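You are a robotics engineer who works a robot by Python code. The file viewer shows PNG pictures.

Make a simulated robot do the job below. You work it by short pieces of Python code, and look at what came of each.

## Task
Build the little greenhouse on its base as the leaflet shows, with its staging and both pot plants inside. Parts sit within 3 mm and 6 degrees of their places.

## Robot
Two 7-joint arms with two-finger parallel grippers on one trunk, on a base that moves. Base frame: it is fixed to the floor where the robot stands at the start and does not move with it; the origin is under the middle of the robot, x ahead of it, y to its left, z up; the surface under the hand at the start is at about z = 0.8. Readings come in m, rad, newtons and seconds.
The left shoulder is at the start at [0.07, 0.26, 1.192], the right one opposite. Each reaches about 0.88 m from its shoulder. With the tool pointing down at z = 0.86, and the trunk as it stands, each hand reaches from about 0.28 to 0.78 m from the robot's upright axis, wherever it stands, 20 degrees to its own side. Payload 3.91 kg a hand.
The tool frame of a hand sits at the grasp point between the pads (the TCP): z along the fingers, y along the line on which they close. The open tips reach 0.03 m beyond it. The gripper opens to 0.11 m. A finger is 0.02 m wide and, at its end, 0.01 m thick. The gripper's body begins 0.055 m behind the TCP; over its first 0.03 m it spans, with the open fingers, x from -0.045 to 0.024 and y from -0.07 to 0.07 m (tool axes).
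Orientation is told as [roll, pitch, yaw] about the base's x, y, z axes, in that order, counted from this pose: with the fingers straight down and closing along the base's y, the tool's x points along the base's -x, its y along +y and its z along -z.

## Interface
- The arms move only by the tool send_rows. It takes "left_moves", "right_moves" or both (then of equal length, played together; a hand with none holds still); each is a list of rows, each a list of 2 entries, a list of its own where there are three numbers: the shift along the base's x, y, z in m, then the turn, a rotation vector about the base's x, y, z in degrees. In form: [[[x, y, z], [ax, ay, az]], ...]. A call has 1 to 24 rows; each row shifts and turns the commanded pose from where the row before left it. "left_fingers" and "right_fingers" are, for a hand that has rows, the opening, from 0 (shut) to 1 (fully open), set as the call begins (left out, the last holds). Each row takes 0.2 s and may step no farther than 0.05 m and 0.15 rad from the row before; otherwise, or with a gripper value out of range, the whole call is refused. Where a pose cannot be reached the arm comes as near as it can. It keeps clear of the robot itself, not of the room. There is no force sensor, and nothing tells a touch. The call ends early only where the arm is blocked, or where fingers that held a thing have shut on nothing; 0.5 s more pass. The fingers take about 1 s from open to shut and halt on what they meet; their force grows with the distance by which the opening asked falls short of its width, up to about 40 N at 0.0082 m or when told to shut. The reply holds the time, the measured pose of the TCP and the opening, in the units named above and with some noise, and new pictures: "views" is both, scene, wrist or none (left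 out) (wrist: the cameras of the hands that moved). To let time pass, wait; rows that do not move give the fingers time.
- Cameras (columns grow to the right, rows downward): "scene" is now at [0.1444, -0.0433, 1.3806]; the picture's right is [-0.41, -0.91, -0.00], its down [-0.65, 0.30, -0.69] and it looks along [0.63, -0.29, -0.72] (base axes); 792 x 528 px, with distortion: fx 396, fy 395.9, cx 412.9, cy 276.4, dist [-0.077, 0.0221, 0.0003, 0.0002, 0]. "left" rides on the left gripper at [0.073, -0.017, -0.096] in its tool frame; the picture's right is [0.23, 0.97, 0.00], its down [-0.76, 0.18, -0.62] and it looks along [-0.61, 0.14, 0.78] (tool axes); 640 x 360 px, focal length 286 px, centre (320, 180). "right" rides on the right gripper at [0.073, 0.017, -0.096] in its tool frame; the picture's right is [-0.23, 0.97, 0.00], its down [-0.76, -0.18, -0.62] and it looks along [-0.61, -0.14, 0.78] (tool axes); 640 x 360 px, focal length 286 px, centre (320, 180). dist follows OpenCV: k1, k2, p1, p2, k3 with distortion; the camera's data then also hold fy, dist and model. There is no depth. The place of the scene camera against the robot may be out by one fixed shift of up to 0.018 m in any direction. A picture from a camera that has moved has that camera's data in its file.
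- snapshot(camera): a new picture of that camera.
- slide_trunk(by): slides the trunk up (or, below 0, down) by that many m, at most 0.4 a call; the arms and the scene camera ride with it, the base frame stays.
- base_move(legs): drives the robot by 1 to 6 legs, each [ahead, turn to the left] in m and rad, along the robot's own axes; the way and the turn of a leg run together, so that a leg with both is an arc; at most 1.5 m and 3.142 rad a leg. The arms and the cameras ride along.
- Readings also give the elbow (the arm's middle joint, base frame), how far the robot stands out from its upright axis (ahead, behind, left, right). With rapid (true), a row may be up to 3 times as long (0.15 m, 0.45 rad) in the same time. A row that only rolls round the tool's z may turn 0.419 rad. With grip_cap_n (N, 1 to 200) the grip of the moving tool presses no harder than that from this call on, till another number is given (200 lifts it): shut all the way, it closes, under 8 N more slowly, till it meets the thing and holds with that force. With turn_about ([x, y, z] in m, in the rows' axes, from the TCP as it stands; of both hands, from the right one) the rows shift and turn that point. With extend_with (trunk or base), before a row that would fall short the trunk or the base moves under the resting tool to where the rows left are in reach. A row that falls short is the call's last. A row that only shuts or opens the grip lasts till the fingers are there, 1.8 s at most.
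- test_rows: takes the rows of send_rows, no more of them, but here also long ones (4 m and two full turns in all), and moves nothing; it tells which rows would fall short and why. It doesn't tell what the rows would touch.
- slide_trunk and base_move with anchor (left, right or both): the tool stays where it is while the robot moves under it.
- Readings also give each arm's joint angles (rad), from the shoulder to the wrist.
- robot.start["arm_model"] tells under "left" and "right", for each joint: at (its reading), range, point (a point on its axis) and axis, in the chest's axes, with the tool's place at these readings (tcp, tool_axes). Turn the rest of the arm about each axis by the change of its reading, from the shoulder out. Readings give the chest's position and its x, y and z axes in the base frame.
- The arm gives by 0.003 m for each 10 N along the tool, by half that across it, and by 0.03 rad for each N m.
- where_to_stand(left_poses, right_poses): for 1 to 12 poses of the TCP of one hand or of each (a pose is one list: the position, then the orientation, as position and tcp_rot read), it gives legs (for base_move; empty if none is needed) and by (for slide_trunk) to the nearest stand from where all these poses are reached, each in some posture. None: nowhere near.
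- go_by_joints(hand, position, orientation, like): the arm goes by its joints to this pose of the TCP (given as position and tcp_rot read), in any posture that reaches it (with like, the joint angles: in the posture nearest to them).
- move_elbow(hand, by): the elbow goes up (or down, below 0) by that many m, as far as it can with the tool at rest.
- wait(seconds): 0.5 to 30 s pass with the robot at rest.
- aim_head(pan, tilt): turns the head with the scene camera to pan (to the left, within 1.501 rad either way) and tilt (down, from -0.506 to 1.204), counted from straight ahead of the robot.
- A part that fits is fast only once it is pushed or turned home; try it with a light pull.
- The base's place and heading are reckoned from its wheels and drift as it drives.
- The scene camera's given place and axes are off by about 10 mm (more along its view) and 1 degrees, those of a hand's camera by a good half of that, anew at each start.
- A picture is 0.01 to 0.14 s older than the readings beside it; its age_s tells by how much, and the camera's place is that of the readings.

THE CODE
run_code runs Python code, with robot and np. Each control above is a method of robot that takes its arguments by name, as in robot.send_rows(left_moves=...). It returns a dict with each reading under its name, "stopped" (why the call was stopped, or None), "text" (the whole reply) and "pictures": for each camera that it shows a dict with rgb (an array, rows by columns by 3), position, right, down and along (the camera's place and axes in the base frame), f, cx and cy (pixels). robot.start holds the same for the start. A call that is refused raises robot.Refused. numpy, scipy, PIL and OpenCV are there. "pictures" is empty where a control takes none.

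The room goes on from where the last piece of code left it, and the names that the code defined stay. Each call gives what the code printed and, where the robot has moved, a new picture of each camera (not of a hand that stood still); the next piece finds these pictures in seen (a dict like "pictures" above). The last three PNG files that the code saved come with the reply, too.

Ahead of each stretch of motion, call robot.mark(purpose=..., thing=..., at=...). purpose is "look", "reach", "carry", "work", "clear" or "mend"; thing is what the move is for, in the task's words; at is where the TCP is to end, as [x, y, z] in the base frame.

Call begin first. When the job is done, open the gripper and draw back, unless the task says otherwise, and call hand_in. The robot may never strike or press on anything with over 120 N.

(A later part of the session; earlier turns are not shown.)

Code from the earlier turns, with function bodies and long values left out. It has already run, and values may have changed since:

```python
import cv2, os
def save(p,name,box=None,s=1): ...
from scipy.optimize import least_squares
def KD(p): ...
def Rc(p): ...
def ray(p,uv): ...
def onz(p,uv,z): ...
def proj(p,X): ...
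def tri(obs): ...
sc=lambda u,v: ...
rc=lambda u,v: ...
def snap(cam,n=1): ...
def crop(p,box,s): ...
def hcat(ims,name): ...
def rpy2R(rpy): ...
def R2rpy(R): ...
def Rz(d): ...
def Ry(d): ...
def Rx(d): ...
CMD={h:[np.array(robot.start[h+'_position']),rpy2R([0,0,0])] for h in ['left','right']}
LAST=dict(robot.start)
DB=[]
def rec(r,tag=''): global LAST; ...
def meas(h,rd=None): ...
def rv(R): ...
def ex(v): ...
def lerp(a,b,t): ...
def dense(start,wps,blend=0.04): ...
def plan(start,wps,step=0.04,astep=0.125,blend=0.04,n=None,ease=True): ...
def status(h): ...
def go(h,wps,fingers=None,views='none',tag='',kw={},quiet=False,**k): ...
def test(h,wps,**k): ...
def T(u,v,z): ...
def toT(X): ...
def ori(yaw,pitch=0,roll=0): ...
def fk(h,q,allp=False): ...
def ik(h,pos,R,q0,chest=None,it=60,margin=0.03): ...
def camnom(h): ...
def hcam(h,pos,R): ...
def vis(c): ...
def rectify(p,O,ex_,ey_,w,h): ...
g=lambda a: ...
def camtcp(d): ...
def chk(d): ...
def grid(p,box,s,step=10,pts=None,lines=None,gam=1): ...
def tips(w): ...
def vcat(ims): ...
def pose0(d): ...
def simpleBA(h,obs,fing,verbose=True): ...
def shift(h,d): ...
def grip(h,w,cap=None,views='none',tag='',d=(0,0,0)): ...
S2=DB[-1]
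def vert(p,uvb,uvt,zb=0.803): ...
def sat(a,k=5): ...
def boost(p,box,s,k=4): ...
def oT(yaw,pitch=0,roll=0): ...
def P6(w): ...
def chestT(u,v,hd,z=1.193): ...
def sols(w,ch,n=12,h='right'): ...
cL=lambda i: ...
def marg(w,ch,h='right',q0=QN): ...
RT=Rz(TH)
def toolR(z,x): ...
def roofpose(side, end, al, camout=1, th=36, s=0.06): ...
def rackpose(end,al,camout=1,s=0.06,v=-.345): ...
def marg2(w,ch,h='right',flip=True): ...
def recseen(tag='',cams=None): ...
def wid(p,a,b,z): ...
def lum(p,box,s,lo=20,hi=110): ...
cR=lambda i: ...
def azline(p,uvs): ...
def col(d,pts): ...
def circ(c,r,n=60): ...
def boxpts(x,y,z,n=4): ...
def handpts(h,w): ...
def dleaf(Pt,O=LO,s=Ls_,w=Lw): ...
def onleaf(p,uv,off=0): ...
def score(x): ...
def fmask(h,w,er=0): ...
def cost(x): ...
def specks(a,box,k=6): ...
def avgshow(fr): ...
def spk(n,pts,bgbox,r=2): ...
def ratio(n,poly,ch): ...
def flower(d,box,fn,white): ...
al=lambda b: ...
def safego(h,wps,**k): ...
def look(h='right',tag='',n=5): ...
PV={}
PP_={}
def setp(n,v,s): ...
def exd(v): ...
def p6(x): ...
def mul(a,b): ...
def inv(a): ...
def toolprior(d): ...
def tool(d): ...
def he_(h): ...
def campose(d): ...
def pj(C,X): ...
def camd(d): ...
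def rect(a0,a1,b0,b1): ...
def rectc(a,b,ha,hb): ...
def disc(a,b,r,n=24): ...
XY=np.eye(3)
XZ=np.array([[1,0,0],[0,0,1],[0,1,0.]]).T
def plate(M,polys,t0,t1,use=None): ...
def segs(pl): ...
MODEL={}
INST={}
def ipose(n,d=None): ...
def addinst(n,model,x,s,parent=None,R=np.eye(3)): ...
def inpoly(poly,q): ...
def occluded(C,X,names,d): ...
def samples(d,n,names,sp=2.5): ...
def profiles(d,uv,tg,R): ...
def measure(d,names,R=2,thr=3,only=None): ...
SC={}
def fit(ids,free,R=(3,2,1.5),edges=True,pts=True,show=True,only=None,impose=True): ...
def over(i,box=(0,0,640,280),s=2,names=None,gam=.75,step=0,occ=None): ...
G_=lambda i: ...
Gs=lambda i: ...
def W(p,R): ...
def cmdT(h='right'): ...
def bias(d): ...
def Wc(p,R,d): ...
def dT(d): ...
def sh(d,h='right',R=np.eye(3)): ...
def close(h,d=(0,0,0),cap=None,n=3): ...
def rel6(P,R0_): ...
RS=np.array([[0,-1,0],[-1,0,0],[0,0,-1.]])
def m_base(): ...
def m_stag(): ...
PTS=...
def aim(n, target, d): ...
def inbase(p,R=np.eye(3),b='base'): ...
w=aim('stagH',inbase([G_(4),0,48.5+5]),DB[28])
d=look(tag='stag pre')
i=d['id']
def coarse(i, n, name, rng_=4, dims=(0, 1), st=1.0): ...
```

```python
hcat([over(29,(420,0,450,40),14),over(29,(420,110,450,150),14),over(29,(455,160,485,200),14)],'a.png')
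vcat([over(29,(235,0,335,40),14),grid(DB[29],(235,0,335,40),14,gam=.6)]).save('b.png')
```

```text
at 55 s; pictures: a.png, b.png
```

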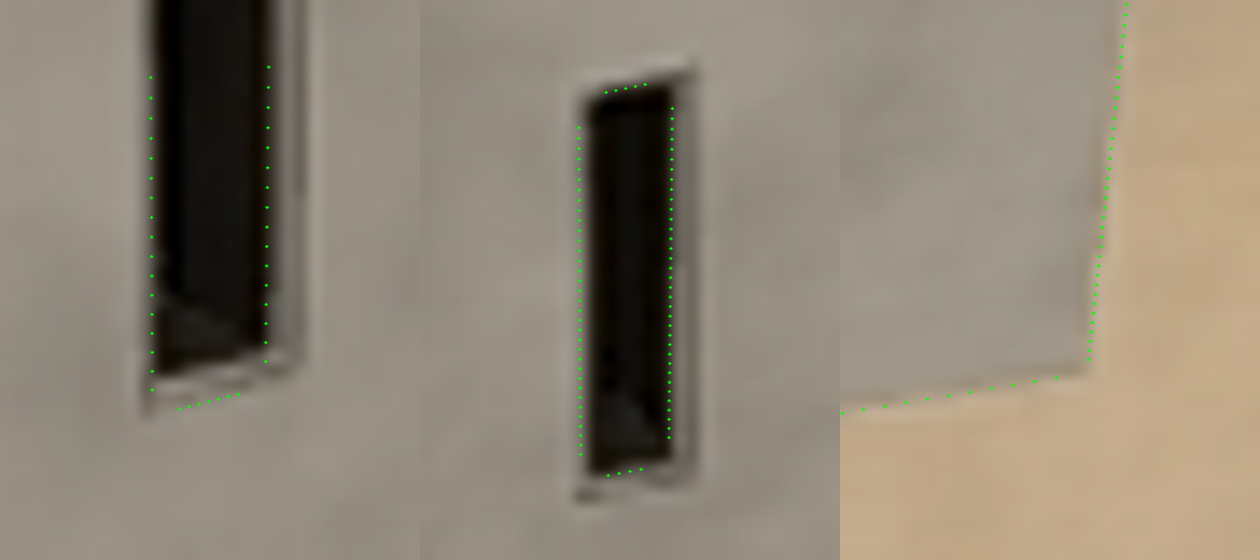

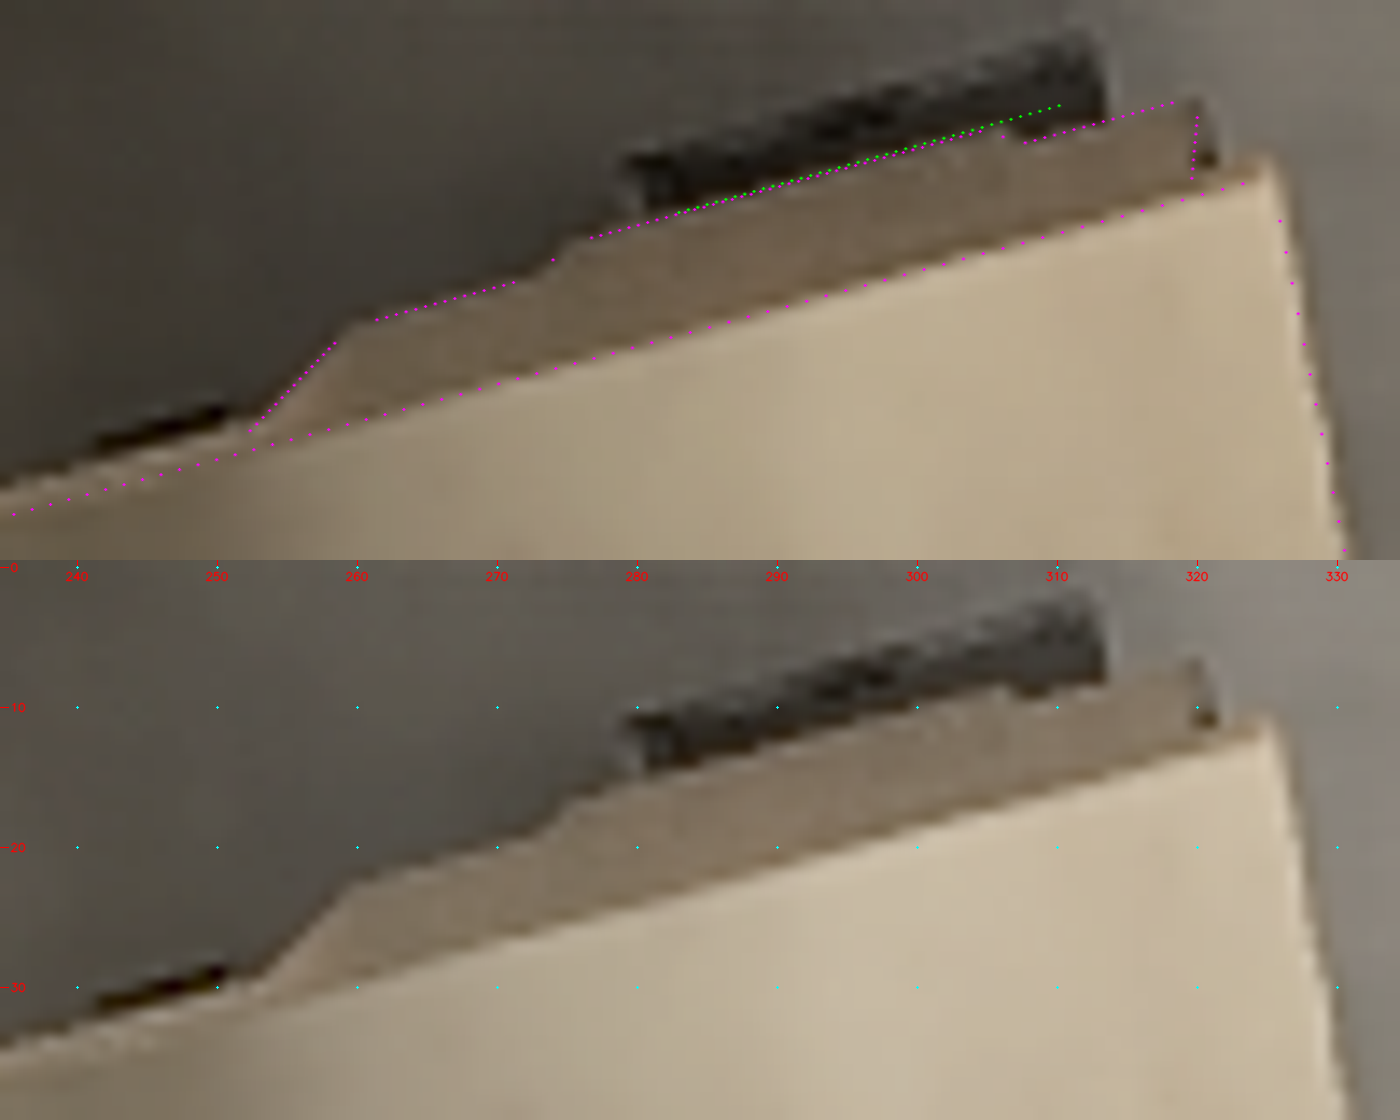

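```python
setp('gbase',[48,36,2.15,10.25,20,48,8.25,2.25,75,-100,90,18,1.3],[.05,.05,.1,.1,.1,.05,.1,.1,.05,5,.05,.2,.5])
setp('gstag',[18,53,23,11.5,4,42,6],[.05,.1,.05,.1,.3,.2,.5]);setp('gleg',[15,8,2],[.05,.05,.05])
def m_base():
    a,b,w,l,us,bs,ls,ws,hu,v0,v1,t,c=PV['gbase']
    f=lambda e:[rect(-hu,hu,v0,v1)]+[rectc(i*a,j*b,w+e,l+e) for i in(-1,1) for j in(-1,1)]+[rectc(us,j*bs,ls+e,ws+e) for j in(-1,1)]
    return [plate(XY,f(0),-t,-c,[(0,)]+[(1,)]*6),plate(XY,f(1.1),-c,0,[(1,)]+[()]*6)]
MODEL['base']=m_base
PTS+=[(29,'base',lambda:(-G_(0),-G_(1)+G_(3),-G_(12)),(434.6,25.5),.1),(29,'base',lambda:(G_(4),-G_(5)-G_(7),-G_(12)),(295.8,6.7),.3)]
fit([29],[],edges=False,show=False)
fit([22,26,27,28,29],['heright','base','stag0','stagH','gbase','gstag','gleg'],R=(2,1.5,1.5))
d=DB[29];print('in base',rel6(mul(inv(ipose('base')),ipose('stagH',d)),np.eye(3)))
hcat([over(29,(420,0,450,40),14),over(29,(420,110,450,150),14),over(28,(30,55,85,110),10)],'a.png')
over(29,(235,0,335,40),14).save('b.png')
```

```text
heright [-2.86  2.41  1.01 -0.36  0.37  0.26] +- [0.21 0.28 0.19 0.09 0.09 0.08]
base [ 847.11 -474.79  820.     -0.02   -0.01   -1.66] +- [0.5  0.52 0.53 0.05 0.05 0.1 ]
stag0 [ 694.38 -361.89  849.89    0.01   -0.01  -13.02] +- [0.48 0.5  0.52 0.05 0.05 0.11]
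stagH [ 2.    0.06 18.14 -0.88 -0.2   0.1 ] +- [0.11 0.08 0.2  0.15 0.1  0.09]
gbase [  48.     35.97    2.04   10.37   19.95   48.03    8.25    2.36   75.   -100.     90.01   17.72    0.7 ] +- [0.04 0.04 0.03 0.06 0.08 0.04 0.09 0.06 0.04 5.   0.05 0.07 0.07]
gstag [18.   52.79 23.06 11.44  4.   42.    5.93] +- [0.02 0.06 0.03 0.02 0.3  0.15 0.29]
gleg [15.01  8.01  2.02] +- [0.04 0.05 0.04]
im22 [ 0.37  0.3   0.05  0.03 -0.01 -0.03] +- [0.68 0.69 0.57 0.1  0.1  0.08]
im26 [-0.23 -0.1   0.5   0.07  0.09 -0.01] +- [0.51 0.54 0.52 0.09 0.09 0.07]
im27 [-0.22  0.04  0.31  0.    0.05 -0.07] +- [0.49 0.5  0.48 0.08 0.08 0.07]
im28 [ 0.24  0.08 -0.75  0.06  0.08 -0.  ] +- [0.51 0.52 0.54 0.1  0.09 0.08]
im29 [ 0.9   0.25 -0.56 -0.07 -0.04  0.1 ] +- [0.51 0.53 0.53 0.09 0.1  0.07]
{(22, 'base'): (51, 0.19), (22, 'stag0'): (63, 0.13), (26, 'base'): (171, 0.09), (26, 'stag0'): (107, 0.14), (27, 'base'): (196, 0.06), (27, 'stag0'): (190, 0.21), (28, 'base'): (202, 0.07), (28, 'stagH'): (146, 0.17), (29, 'base'): (126, 0.17), (29, 'stagH'): (152, 0.16)}
in base [22.3332  1.256  53.2209 -0.3431 -0.2599 -0.2234]
at 55 s; pictures: a.png, b.png
```

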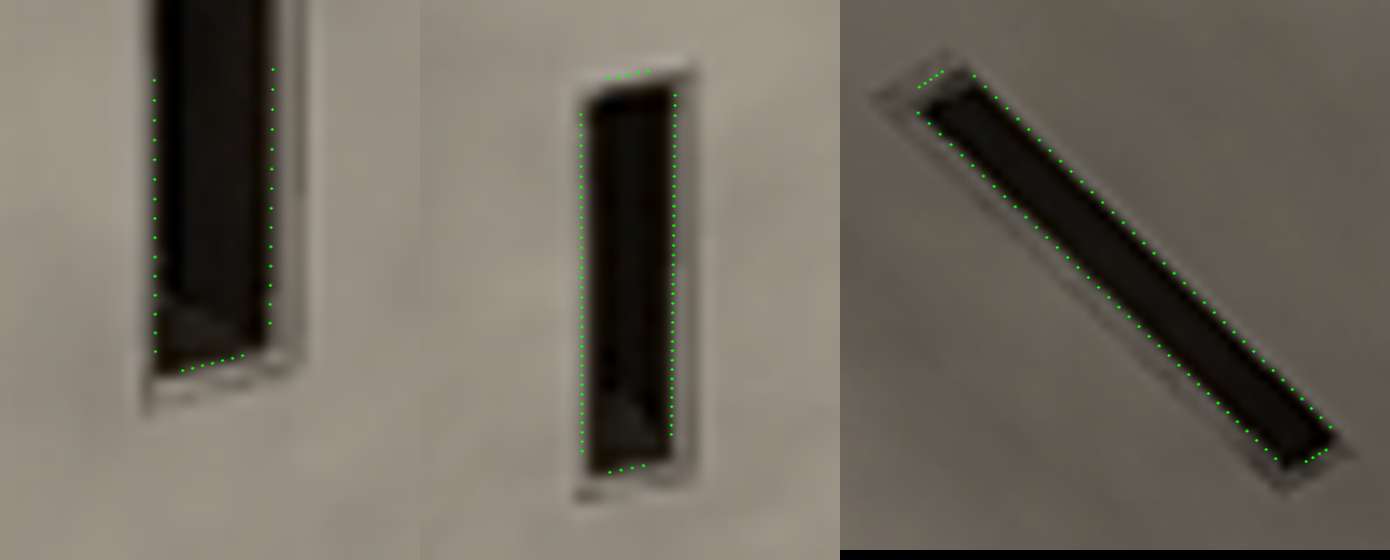

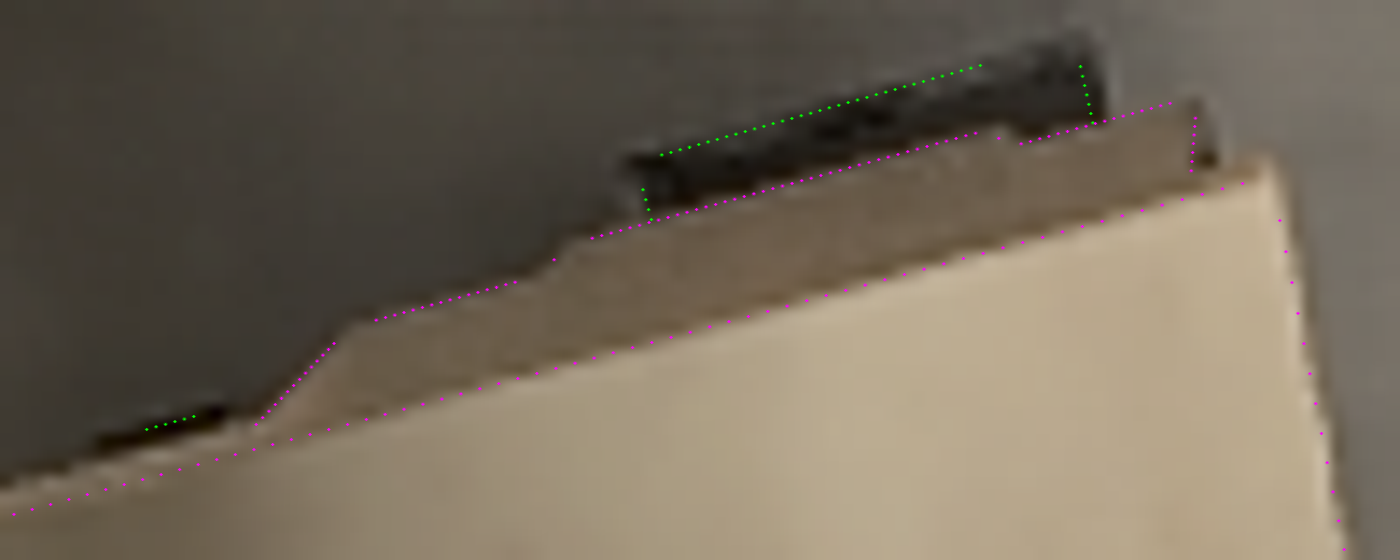

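```python
setp('gbase',[48,36,2.1,10.2,20,48,8.25,2.2,75,-100,90,18,1.6,.8],[.05,.05,.1,.1,.1,.05,.1,.1,.05,5,.3,.2,.2,.1])
def m_base():
    a,b,w,l,us,bs,ls,ws,hu,v0,v1,t,c,e=PV['gbase']
    f=lambda e:[rect(-hu,hu,v0,v1)]+[rectc(i*a,j*b,w+e,l+e) for i in(-1,1) for j in(-1,1)]+[rectc(us,j*bs,ls+e,ws+e) for j in(-1,1)]
    return [plate(XY,f(0),-t,-c,[(0,)]+[(1,)]*6),plate(XY,f(e),-c,0,[(1,)]*7)]
MODEL['base']=m_base
fit([22,26,27,28,29],['heright','base','stag0','stagH','gbase','gstag','gleg'],R=(2,1.5,1.5))
d=DB[29];print('in base',rel6(mul(inv(ipose('base')),ipose('stagH',d)),np.eye(3)))
hcat([over(29,(420,0,450,40),14),over(29,(420,110,450,150),14),over(28,(30,55,85,110),10)],'a.png')
```

```text
heright [-2.7   2.38  1.1  -0.37  0.3   0.25] +- [0.21 0.28 0.19 0.09 0.09 0.08]
base [ 847.06 -474.55  820.18   -0.03   -0.01   -1.65] +- [0.51 0.52 0.55 0.05 0.05 0.1 ]
stag0 [ 694.39 -361.77  849.94    0.02   -0.01  -13.01] +- [0.48 0.5  0.52 0.05 0.05 0.11]
stagH [ 2.02  0.06 18.12 -0.89 -0.27  0.1 ] +- [0.11 0.08 0.2  0.15 0.11 0.09]
gbase [  47.95   36.      2.13   10.25   19.95   48.03    8.26    2.3    75.03 -100.     89.94   17.72    1.06    0.74] +- [0.04 0.04 0.05 0.06 0.08 0.04 0.09 0.09 0.04 5.   0.11 0.07 0.08 0.05]
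gstag [17.99 52.79 23.06 11.44  4.   41.99  5.93] +- [0.02 0.06 0.03 0.02 0.3  0.15 0.29]
gleg [15.01  8.01  2.01] +- [0.04 0.05 0.04]
im22 [ 0.35  0.13  0.04  0.02 -0.02 -0.04] +- [0.68 0.69 0.59 0.1  0.1  0.09]
im26 [-0.33 -0.12  0.41  0.06  0.08 -0.05] +- [0.51 0.54 0.54 0.09 0.09 0.07]
im27 [-0.2   0.19  0.34 -0.03  0.06 -0.04] +- [0.49 0.5  0.48 0.08 0.08 0.07]
im28 [ 0.26  0.21 -0.75  0.05  0.07  0.01] +- [0.51 0.51 0.53 0.09 0.09 0.08]
im29 [ 0.99  0.13 -0.47 -0.    0.    0.13] +- [0.51 0.54 0.54 0.09 0.1  0.08]
{(22, 'base'): (44, 0.21), (22, 'stag0'): (63, 0.14), (26, 'base'): (145, 0.17), (26, 'stag0'): (107, 0.13), (27, 'base'): (208, 0.07), (27, 'stag0'): (190, 0.21), (28, 'base'): (211, 0.08), (28, 'stagH'): (146, 0.18), (29, 'base'): (107, 0.16), (29, 'stagH'): (152, 0.16)}
in base [22.471   0.9001 53.1536 -0.2101 -0.206  -0.1927]
at 55 s; pictures: a.png
```

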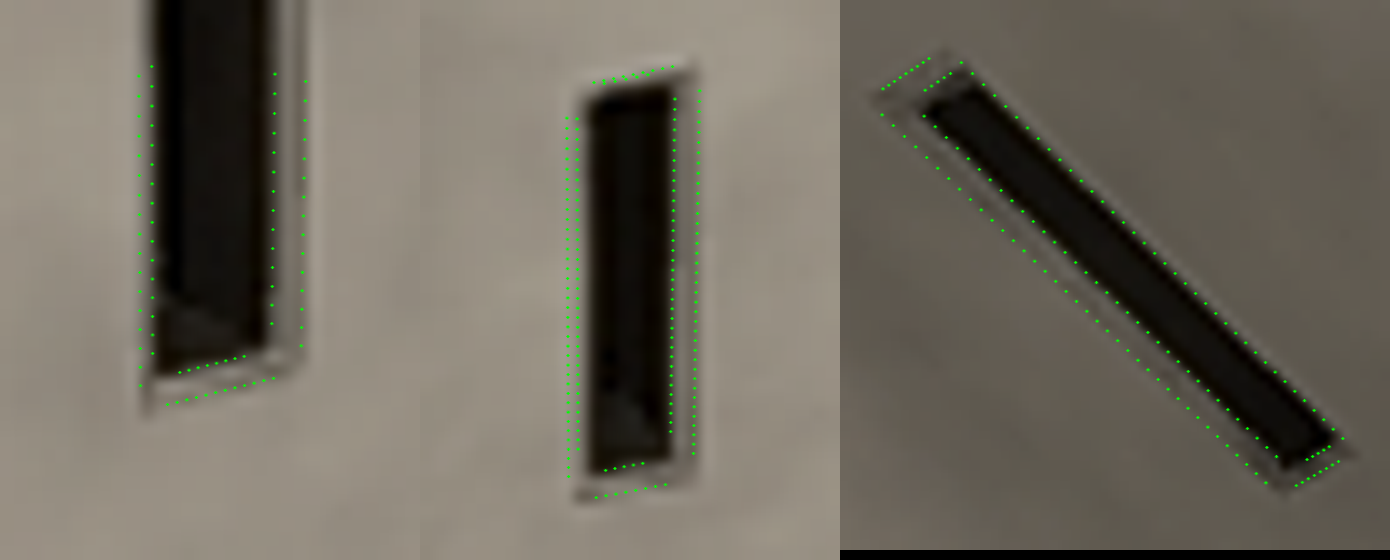

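```python
def locate(held,names,tag='',h='right',ref='base',fitheld=True,co=0,n=4,R=(2.5,1.5,1.5),prev=True):
    pr=[x for x in DB if x['cam']==h and 'im%d'%x['id'] in PV]
    d=look(h,tag,n);i=d['id'];SC[i]=list(names)+([held] if held else []);setp('im%d'%i,np.zeros(6),[1,1,1,.12,.12,.12])
    if prev and pr and np.linalg.norm(pr[-1]['cmd'][h][0]-d['cmd'][h][0])<.03:
        PV['im%d'%i][:3]=.5*(toT(d['cmd'][h][0])*1000+bias(pr[-1])[0]-toolprior(d)[0])
    if co:coarse(i,names[0],'im%d'%i,co,(0,1),.5)
    fit([i],[held] if held and fitheld else [],R=R,show=False)
    print('tool',tool(d)[0].round(2),'bias',bias(d)[0].round(2),'im',PV['im%d'%i].round(2))
    if held:print('held',PV[held].round(2),'in',ref,rel6(mul(inv(ipose(ref)),ipose(held,d)),np.eye(3)).round(2))
    return d
r=go('right',[aim('stagH',inbase([20,0.1,49]),DB[29])],step=.004)
d=locate('stagH',['base'],'stag mouth',co=2.5)
hcat([over(d['id'],(420,0,450,40),10),over(d['id'],(420,110,450,150),10),over(d['id'],(255,0,335,40),10)],'a.png')
```

```text
right pos [ 0.6747 -0.7203  0.8879] rpy [-0.6  0.4 70.4] open 0.0357 err mm [ 1.7 -1.4 -0.8] deg [-0.16  0.3   0.16] t 55.7
30 right cam-cmd [ 3.86 -1.36 -1.24] [-0.2   0.19  0.15] cam-meas [ 2.15  0.06 -0.4 ]
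tool [ 866.65 -473.65  888.54] bias [ 2.8  -0.93 -0.21] im [ 0.73 -0.12  0.64  0.07  0.01  0.09]
held [ 2.03  0.07 18.06 -0.88 -0.25  0.12] in base [19.7  -0.68 50.31 -0.05  0.28  0.23]
at 56 s; pictures: scene, right, a.png
```

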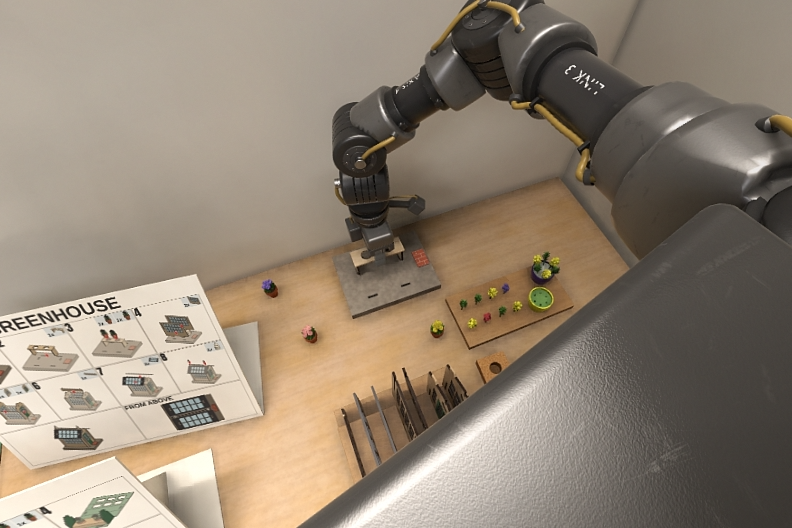

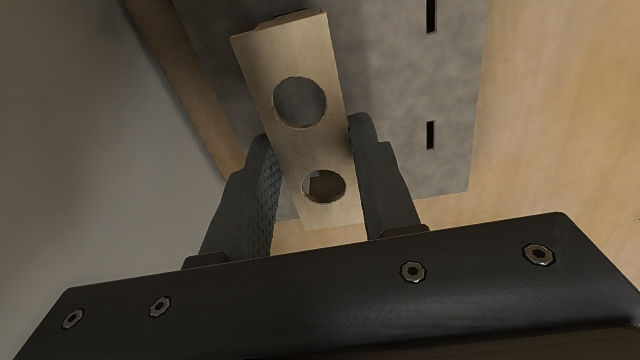

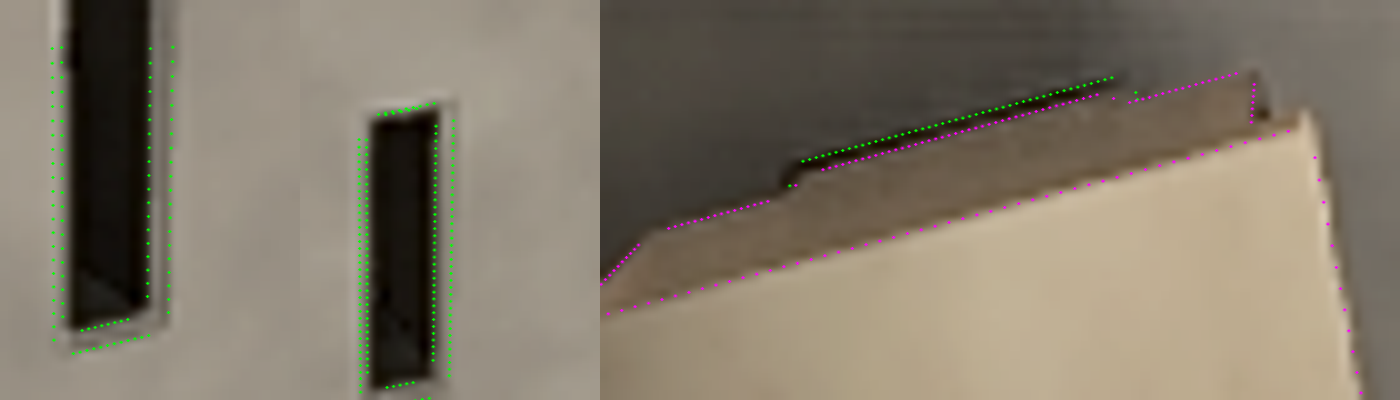

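```python
robot.mark(purpose='work',thing='staging',at=sh((.3,.5,-10))[0].tolist())
r=go('right',[sh((.3,.5,-1.5)),sh((.3,.5,-10))],step=.004,blend=.001)
d=locate('stagH',['base'],'stag in',co=2.5)
over(d['id'],(100,0,560,270),3).save('a.png')
```

```text
right pos [ 0.6753 -0.72    0.8794] rpy [-1.1  0.2 70.4] open 0.0357 err mm [ 1.9 -1.5  0.7] deg [-0.18 -0.25  0.1 ] t 56.8
31 right cam-cmd [ 2.65 -2.17  0.55] [-0.19 -0.19  0.08] cam-meas [ 0.77 -0.67 -0.1 ]
tool [ 866.55 -473.39  880.14] bias [ 2.4  -1.17  1.39] im [ 0.15 -0.33  0.74  0.03  0.02  0.03]
held [ 2.05  0.04 18.03 -0.93 -0.39  0.1 ] in base [19.75 -0.41 41.94  0.2  -0.11  0.13]
at 57 s; pictures: scene, right, a.png
```

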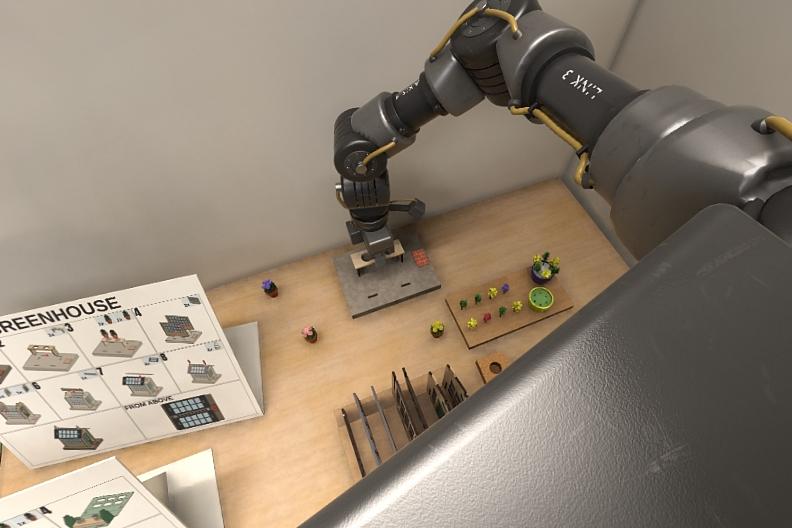

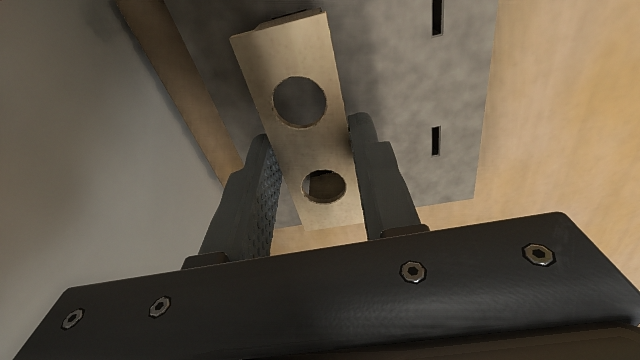

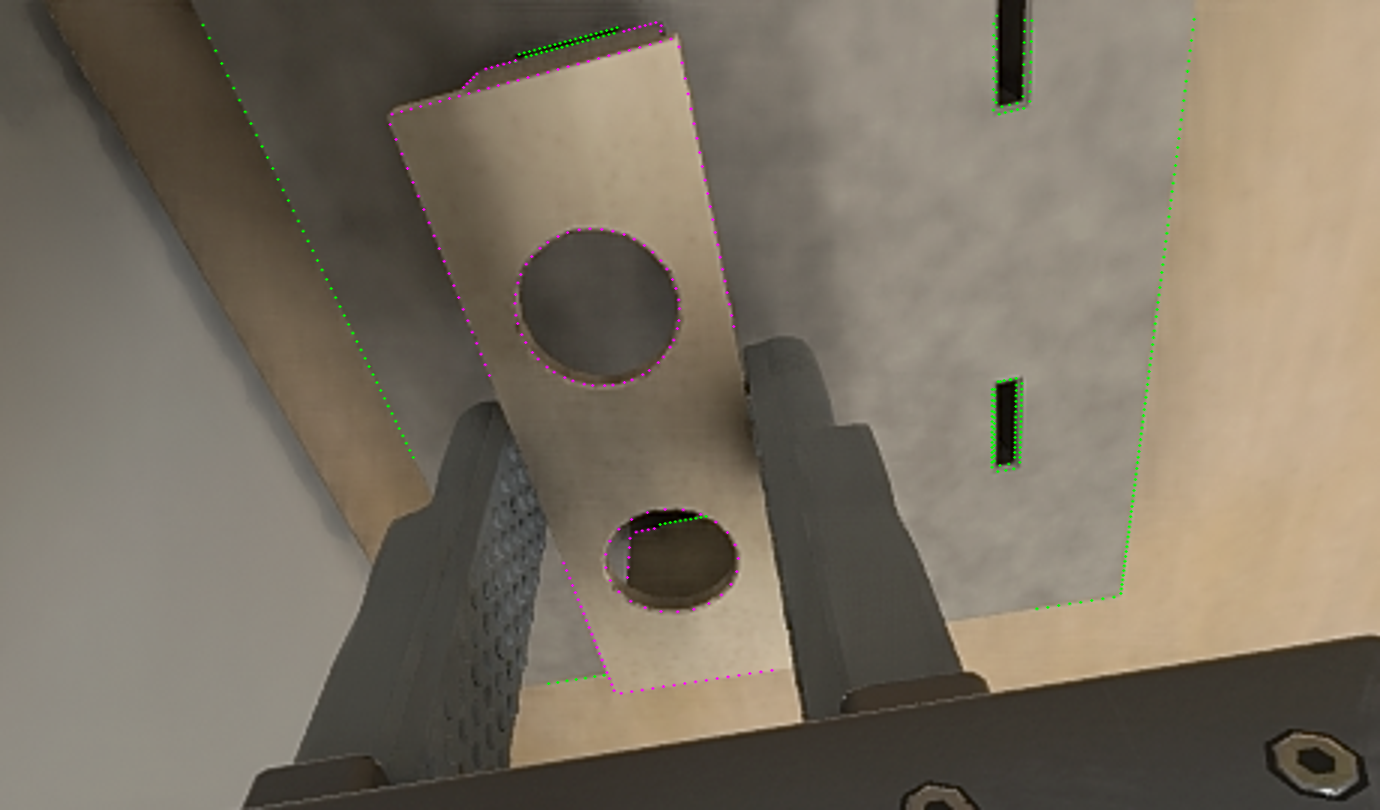

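```python
r=go('right',[sh((0,0,-3))],step=.003)
d=locate('stagH',['base'],'stag press')
r=go('right',[sh((0,0,6))],step=.003)
d=locate('stagH',['base'],'stag pull',co=2)
def tabledge(d,box=(60,0,260,230)):
    return grid(d,box,3,20,gam=.7)
hcat([tabledge(DB[-3]),tabledge(DB[-1])],'a.png')
```

```text
right pos [ 0.6753 -0.7199  0.8794] rpy [-1.1  0.4 70.3] open 0.0357 err mm [ 1.9 -1.4  3.7] deg [-0.36 -0.24  0.05] t 57.4
32 right cam-cmd [ 2.64 -2.1   3.47] [-0.26 -0.18  0.07] cam-meas [ 0.77 -0.7  -0.19]
tool [ 866.54 -473.35  880.11] bias [ 2.39 -1.12  4.36] im [ 0.17 -0.38  0.71  0.07  0.04  0.05]
held [ 2.06  0.06 18.   -0.87 -0.45  0.08] in base [19.73 -0.4  41.94  0.19 -0.18  0.14]
right pos [ 0.6754 -0.7199  0.8794] rpy [-1.1  0.4 70.3] open 0.0357 err mm [ 2.  -1.4 -2.3] deg [-0.36 -0.24  0.05] t 58.1
33 right cam-cmd [ 2.74 -2.09 -2.47] [-0.26 -0.12  0.07] cam-meas [ 0.77 -0.7  -0.13]
tool [ 866.57 -473.31  880.13] bias [ 2.42 -1.08 -1.61] im [ 0.11 -0.37  0.73  0.06  0.05  0.04]
held [ 2.05  0.06 18.02 -0.8  -0.47  0.07] in base [19.75 -0.36 41.94  0.19 -0.21  0.14]
at 58 s; pictures: scene, a.png
```

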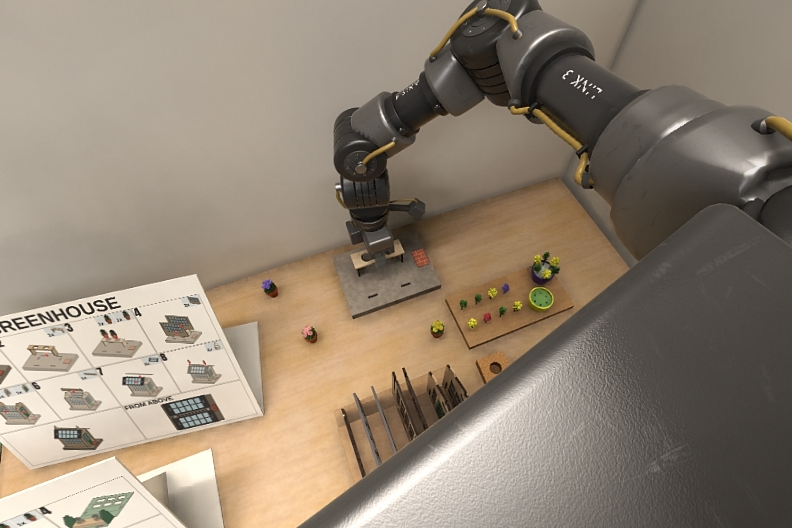

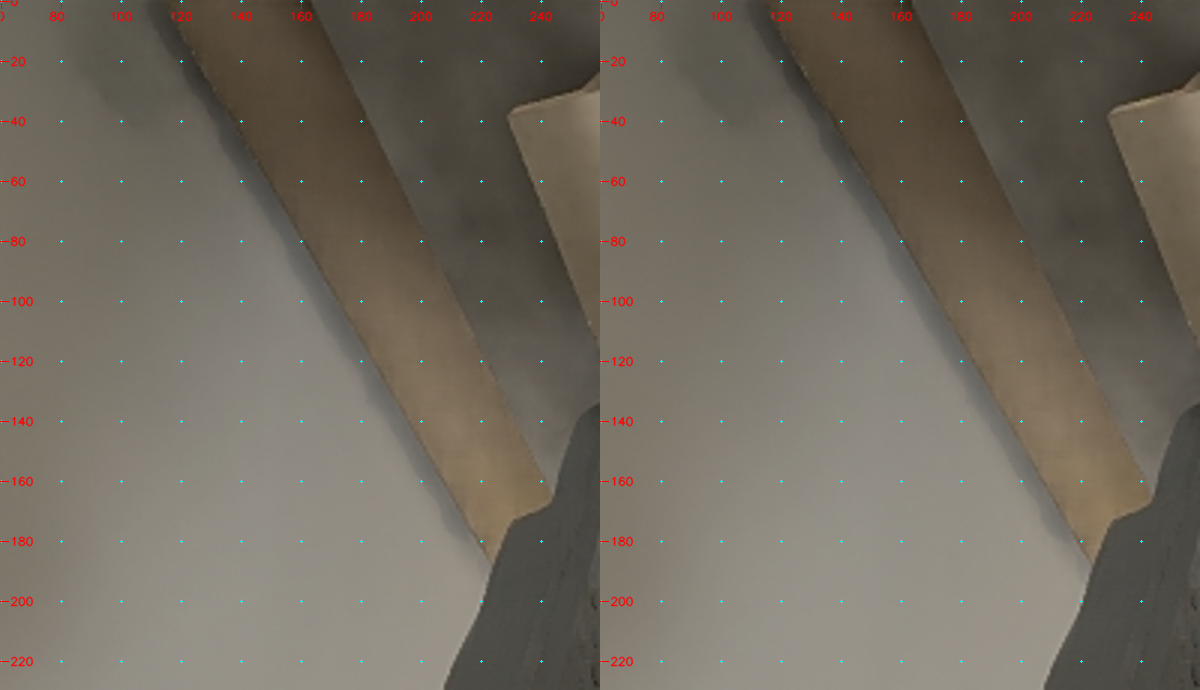

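```python
ZT=PV['base'][2]-18
def toB(X): I=inv(ipose('base'));return np.array(X)@I[1].T+I[0]
for uv in [(116.5,0),(223.5,188)]:print('far edge in base',toB(onz(camd(DB[31]),uv,ZT)))
for uv in [(0,9),(281,253)]:print('far edge in base',toB(onz(camd(DB[26]),uv,ZT)))
print('purple',onz(camd(DB[22]),(269,128),ZT),onz(camd(DB[26]),(263,192.5),ZT),'pink',onz(camd(DB[26]),(318,123),ZT),onz(camd(DB[27]),(271,214),ZT))
hcat([grid(DB[27],(238,200,298,262),12,5),grid(DB[26],(245,182,280,225),14,5)],'a.png')
hcat([grid(DB[25],(80,90,120,142),16,5).rotate(180)],'b.png')
```

```text
far edge in base [107.7616 -74.9744 -18.0591]
far edge in base [108.1585  54.7765 -17.9978]
far edge in base [109.6817 -89.7786 -18.0666]
far edge in base [105.0674 358.9527 -17.853 ]
purple [ 897.4154 -243.5348  802.1755] [ 895.6641 -246.3431  802.1755] pink [ 764.7566 -295.6249  802.1755] [ 763.4994 -296.6324  802.1755]
at 58 s; pictures: a.png, b.png
```

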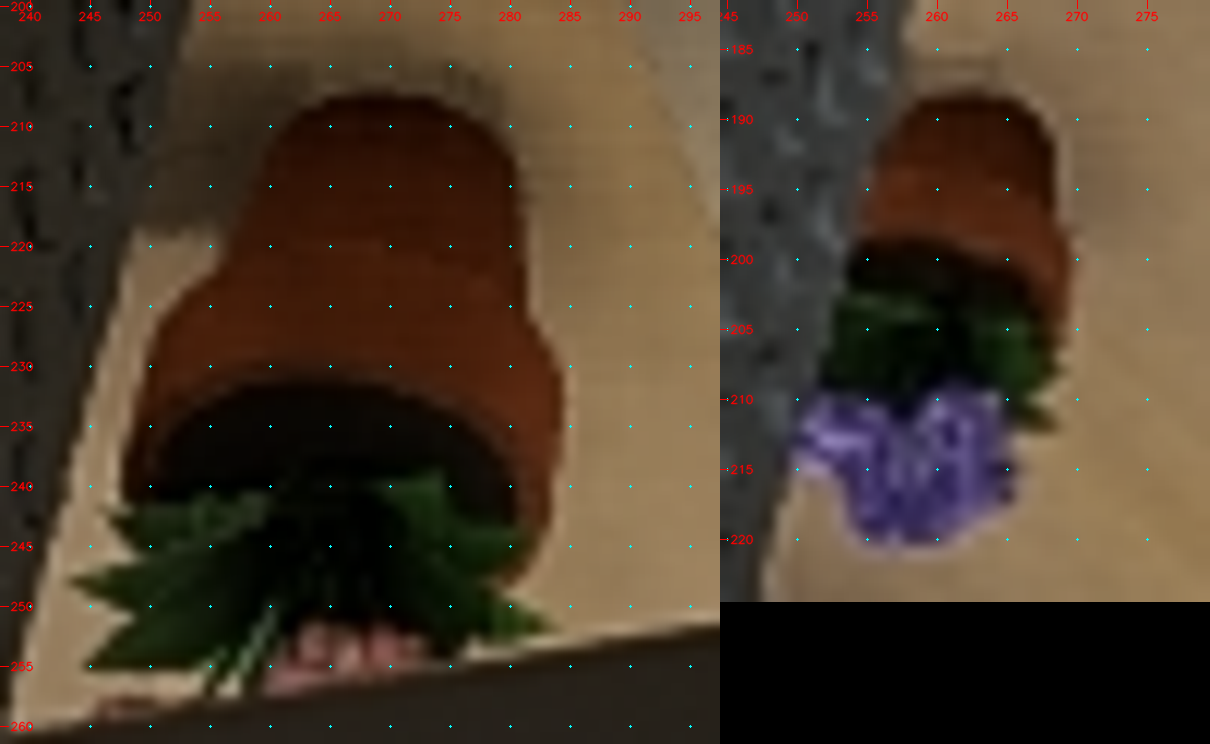

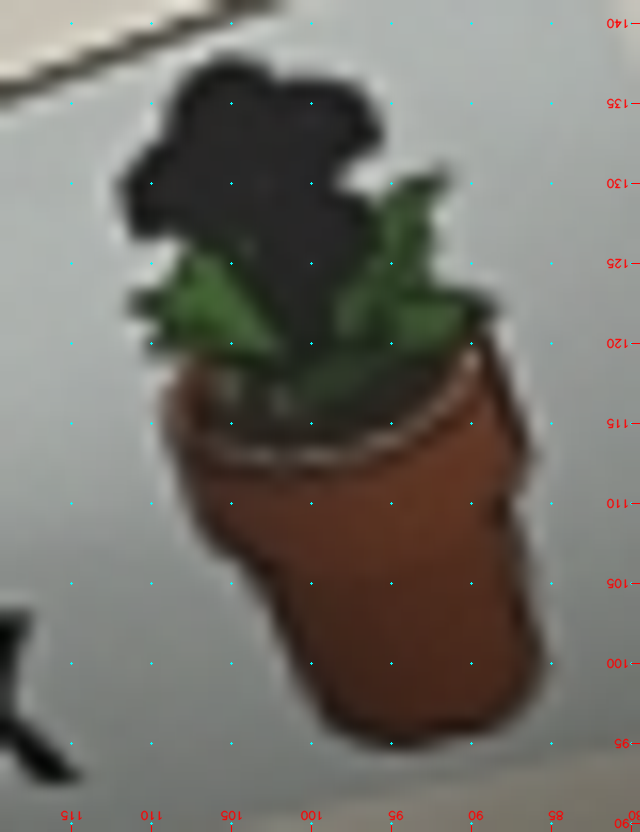

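```python
c=camd(DB[27]);C=campose(DB[27])
def dcirc(C,cen,r,uv):
    q=pj(C,circ(cen,r,400));return np.linalg.norm(q-uv,axis=1).min()
def f(x):
    u,v,r0,r1,z1,z2=x
    return [dcirc(C,(u,v,ZT),r0,p) for p in[(270,207.4),(263,209),(278,210.5),(260,212.5),(280.5,215)]]+[dcirc(C,(u,v,ZT+z1),r1,p) for p in[(255,222.7),(250.5,227.5),(284.3,233),(282,227.3)]]+[dcirc(C,(u,v,ZT+z2),r1-1.3,p) for p in[(265,231.3),(255,233.5),(276,235.5),(251,238)]]+[dcirc(C,(u,v,ZT+z2),r1,p) for p in[(247.7,240),(283,245)]]
s=least_squares(f,[764,-295,8,12.7,18,26]);print(s.x,np.round(s.fun,2))
C2=campose(DB[26]);s2=least_squares(lambda x:[dcirc(C2,(*x,ZT),s.x[2],p) for p in[(262,188.2),(257,191),(267.5,191)]],[896,-244]);print('purple',s2.x,s2.fun)
hcR=dict(position=he_('right')[0],right=he_('right')[1][:,0],down=he_('right')[1][:,1],along=he_('right')[1][:,2],f=286.1,cx=320,cy=180)
for uv in [(66,287),(562,211),(14,358),(639,290)]:
    o,dd=ray(hcR,uv);print('body corner',o+dd*(24-o[0])/dd[0])
ims=[grid(S2,(480,140,520,185),8,gam=1),grid(DB[21],(545,150,585,195),8),grid(DB[18],(175,140,215,185),8),grid(DB[19],(95,200,135,245),8)]
hcat(ims,'a.png')
hcat([grid(DB[23],(520,190,640,300),6),grid(DB[0],(710,150,770,205),10)],'b.png')
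```

```text
[ 764.4828 -295.9944    8.1159   12.4918   17.8497   27.5831] [0.06 0.08 0.11 0.21 0.19 0.11 0.23 0.11 0.15 0.52 0.1  0.2  0.75 0.07 0.25]
purple [ 896.1264 -246.9862] [0.0469 0.0572 0.0321]
body corner [ 24.     -53.4169 -56.9032]
body corner [ 24.      54.2473 -57.3264]
body corner [ 24.    -52.91  -72.167]
body corner [ 24.      54.437  -73.1258]
at 58 s; pictures: a.png, b.png
```

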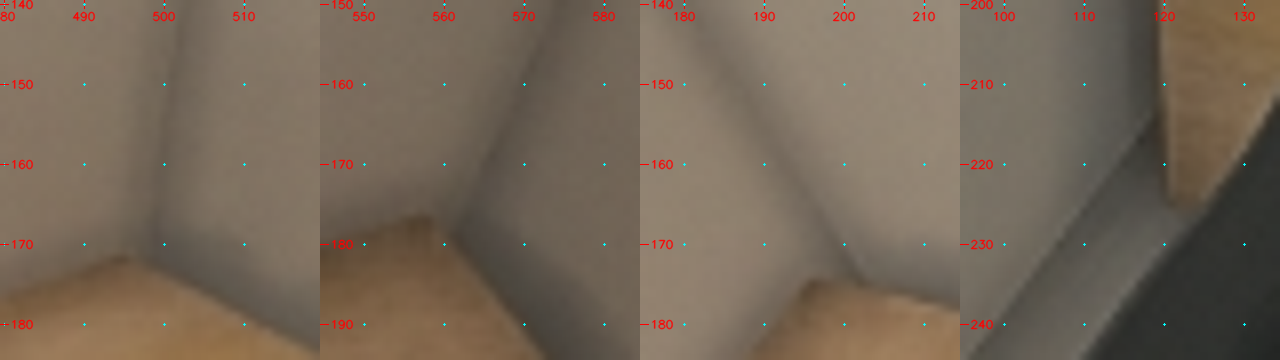

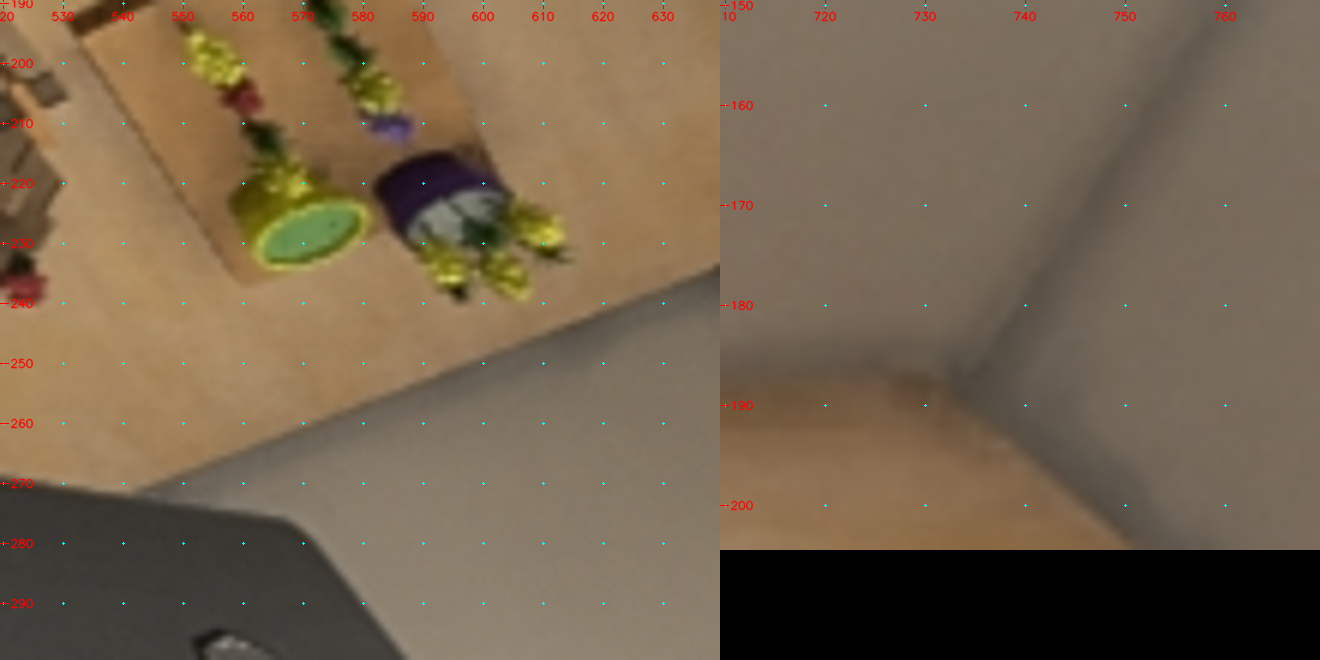

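```python
Aa=[];bb=[]
for p,tc,rc_,dy in [(S2,(495.3,171.3),(498.8,168),0),(DB[21],(558,176.3),(562.8,175),1.6),(DB[18],(195.6,174),(201,172),1.6),(cR(19),(120.3,225.3),(114.3,220),1.6),(DB[0],(730,186.5),(735,186),0)]:
    X=toT(onz(p,tc,.8));o=toT(p['position']);dd=toT(ray(p,rc_)[1]);a=np.arctan2(dd[1],dd[0]);n=np.array([-np.sin(a),np.cos(a)]);a2=a+np.radians(dy)
    Aa.append([-np.sin(a2),np.cos(a2)]);bb.append(n@(o-X)[:2]*1000);print(np.degrees(a2).round(1),bb[-1].round(1))
print(np.linalg.lstsq(np.array(Aa),np.array(bb),rcond=None)[:2])
# widths of wrist links from a scene picture
dS=DB[21];t,R=meas('right',dS['rd'])
ln=[(proj(dS,circ((0,0,z),r)@R.T+t),(0,255,0)) for z,r in[(-.11,.045),(-.15,.05),(-.19,.05)]]
hcat([grid(dS,(180,0,400,280),3.5,20,lines=ln,gam=.7),grid(seen['scene'],(300,90,460,290),4,20,gam=.7)],'a.png')
```

```text
-49.3 -9.7
-49.1 -9.5
-35.2 -14.0
-22.5 -16.5
-50.9 -9.7
(array([  3.8524, -19.5454]), array([0.3829]))
at 58 s; pictures: a.png
```

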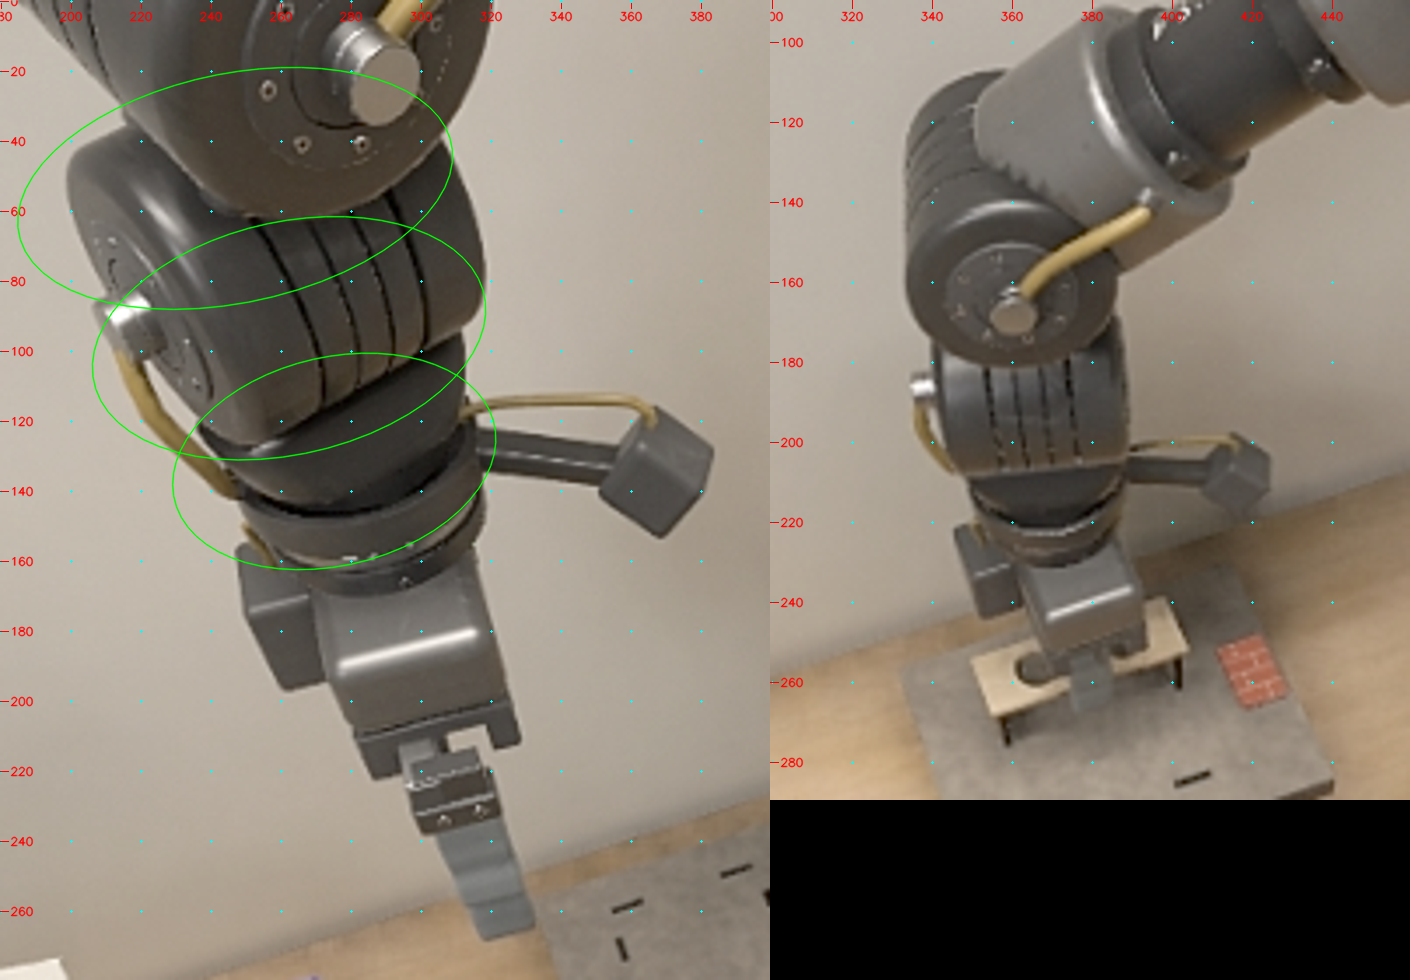

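```python
def cyl(c,ax,r,l0,l1,n=20):
    a=np.cross(ax,[.3,.5,.8]);a/=np.linalg.norm(a);b=np.cross(ax,a);t=np.linspace(0,2*np.pi,n);return [c+ax*l+r*(np.outer(np.cos(t),a)+np.outer(np.sin(t),b)) for l in(l0,l1)]
def chest(rd=None): rd=rd or LAST;return np.array(rd['chest position']),np.array(rd['chest axes']).T
def armcyl(h,q,ch):
    t,R,pts,axs=fk(h,q,True);pts=pts@ch[1].T+ch[0];axs=axs@ch[1].T;t=ch[1]@t+ch[0];z=ch[1]@R[:,2]
    return cyl(pts[5],axs[5],.037,-.041,.041)+cyl(pts[5],axs[5],.01,-.052,.052)+cyl(pts[4],axs[4],.038,-.043,.043)+cyl(pts[4],axs[4],.01,-.055,.055)+cyl(t,z,.037,-.16,-.115)+cyl(pts[3],axs[3],.05,-.055,.055)
ims=[]
for dS,box,s in [(DB[21],(180,0,400,280),2.6),(DB[14],(0,100,280,490),1.9),({**seen['scene'],'rd':LAST},(300,90,460,290),3.6)]:
    ch=chest(dS['rd']);p=dict(dS);p['position']=p['position']-.007*p['right']-.003*p['down']
    t,R=meas('right',dS['rd'])
    ims.append(grid(p,box,s,0,gam=.7,lines=[proj(p,c) for c in armcyl('right',dS['rd']['right_joint angles'],ch)],pts=proj(p,np.vstack([tips(dS['rd']['right_opening']),boxpts((-.024,.024),(-.054,.054),(-.1,-.057),2)])@R.T+t)))
hcat(ims,'a.png')
```

```text
at 58 s; pictures: a.png
```

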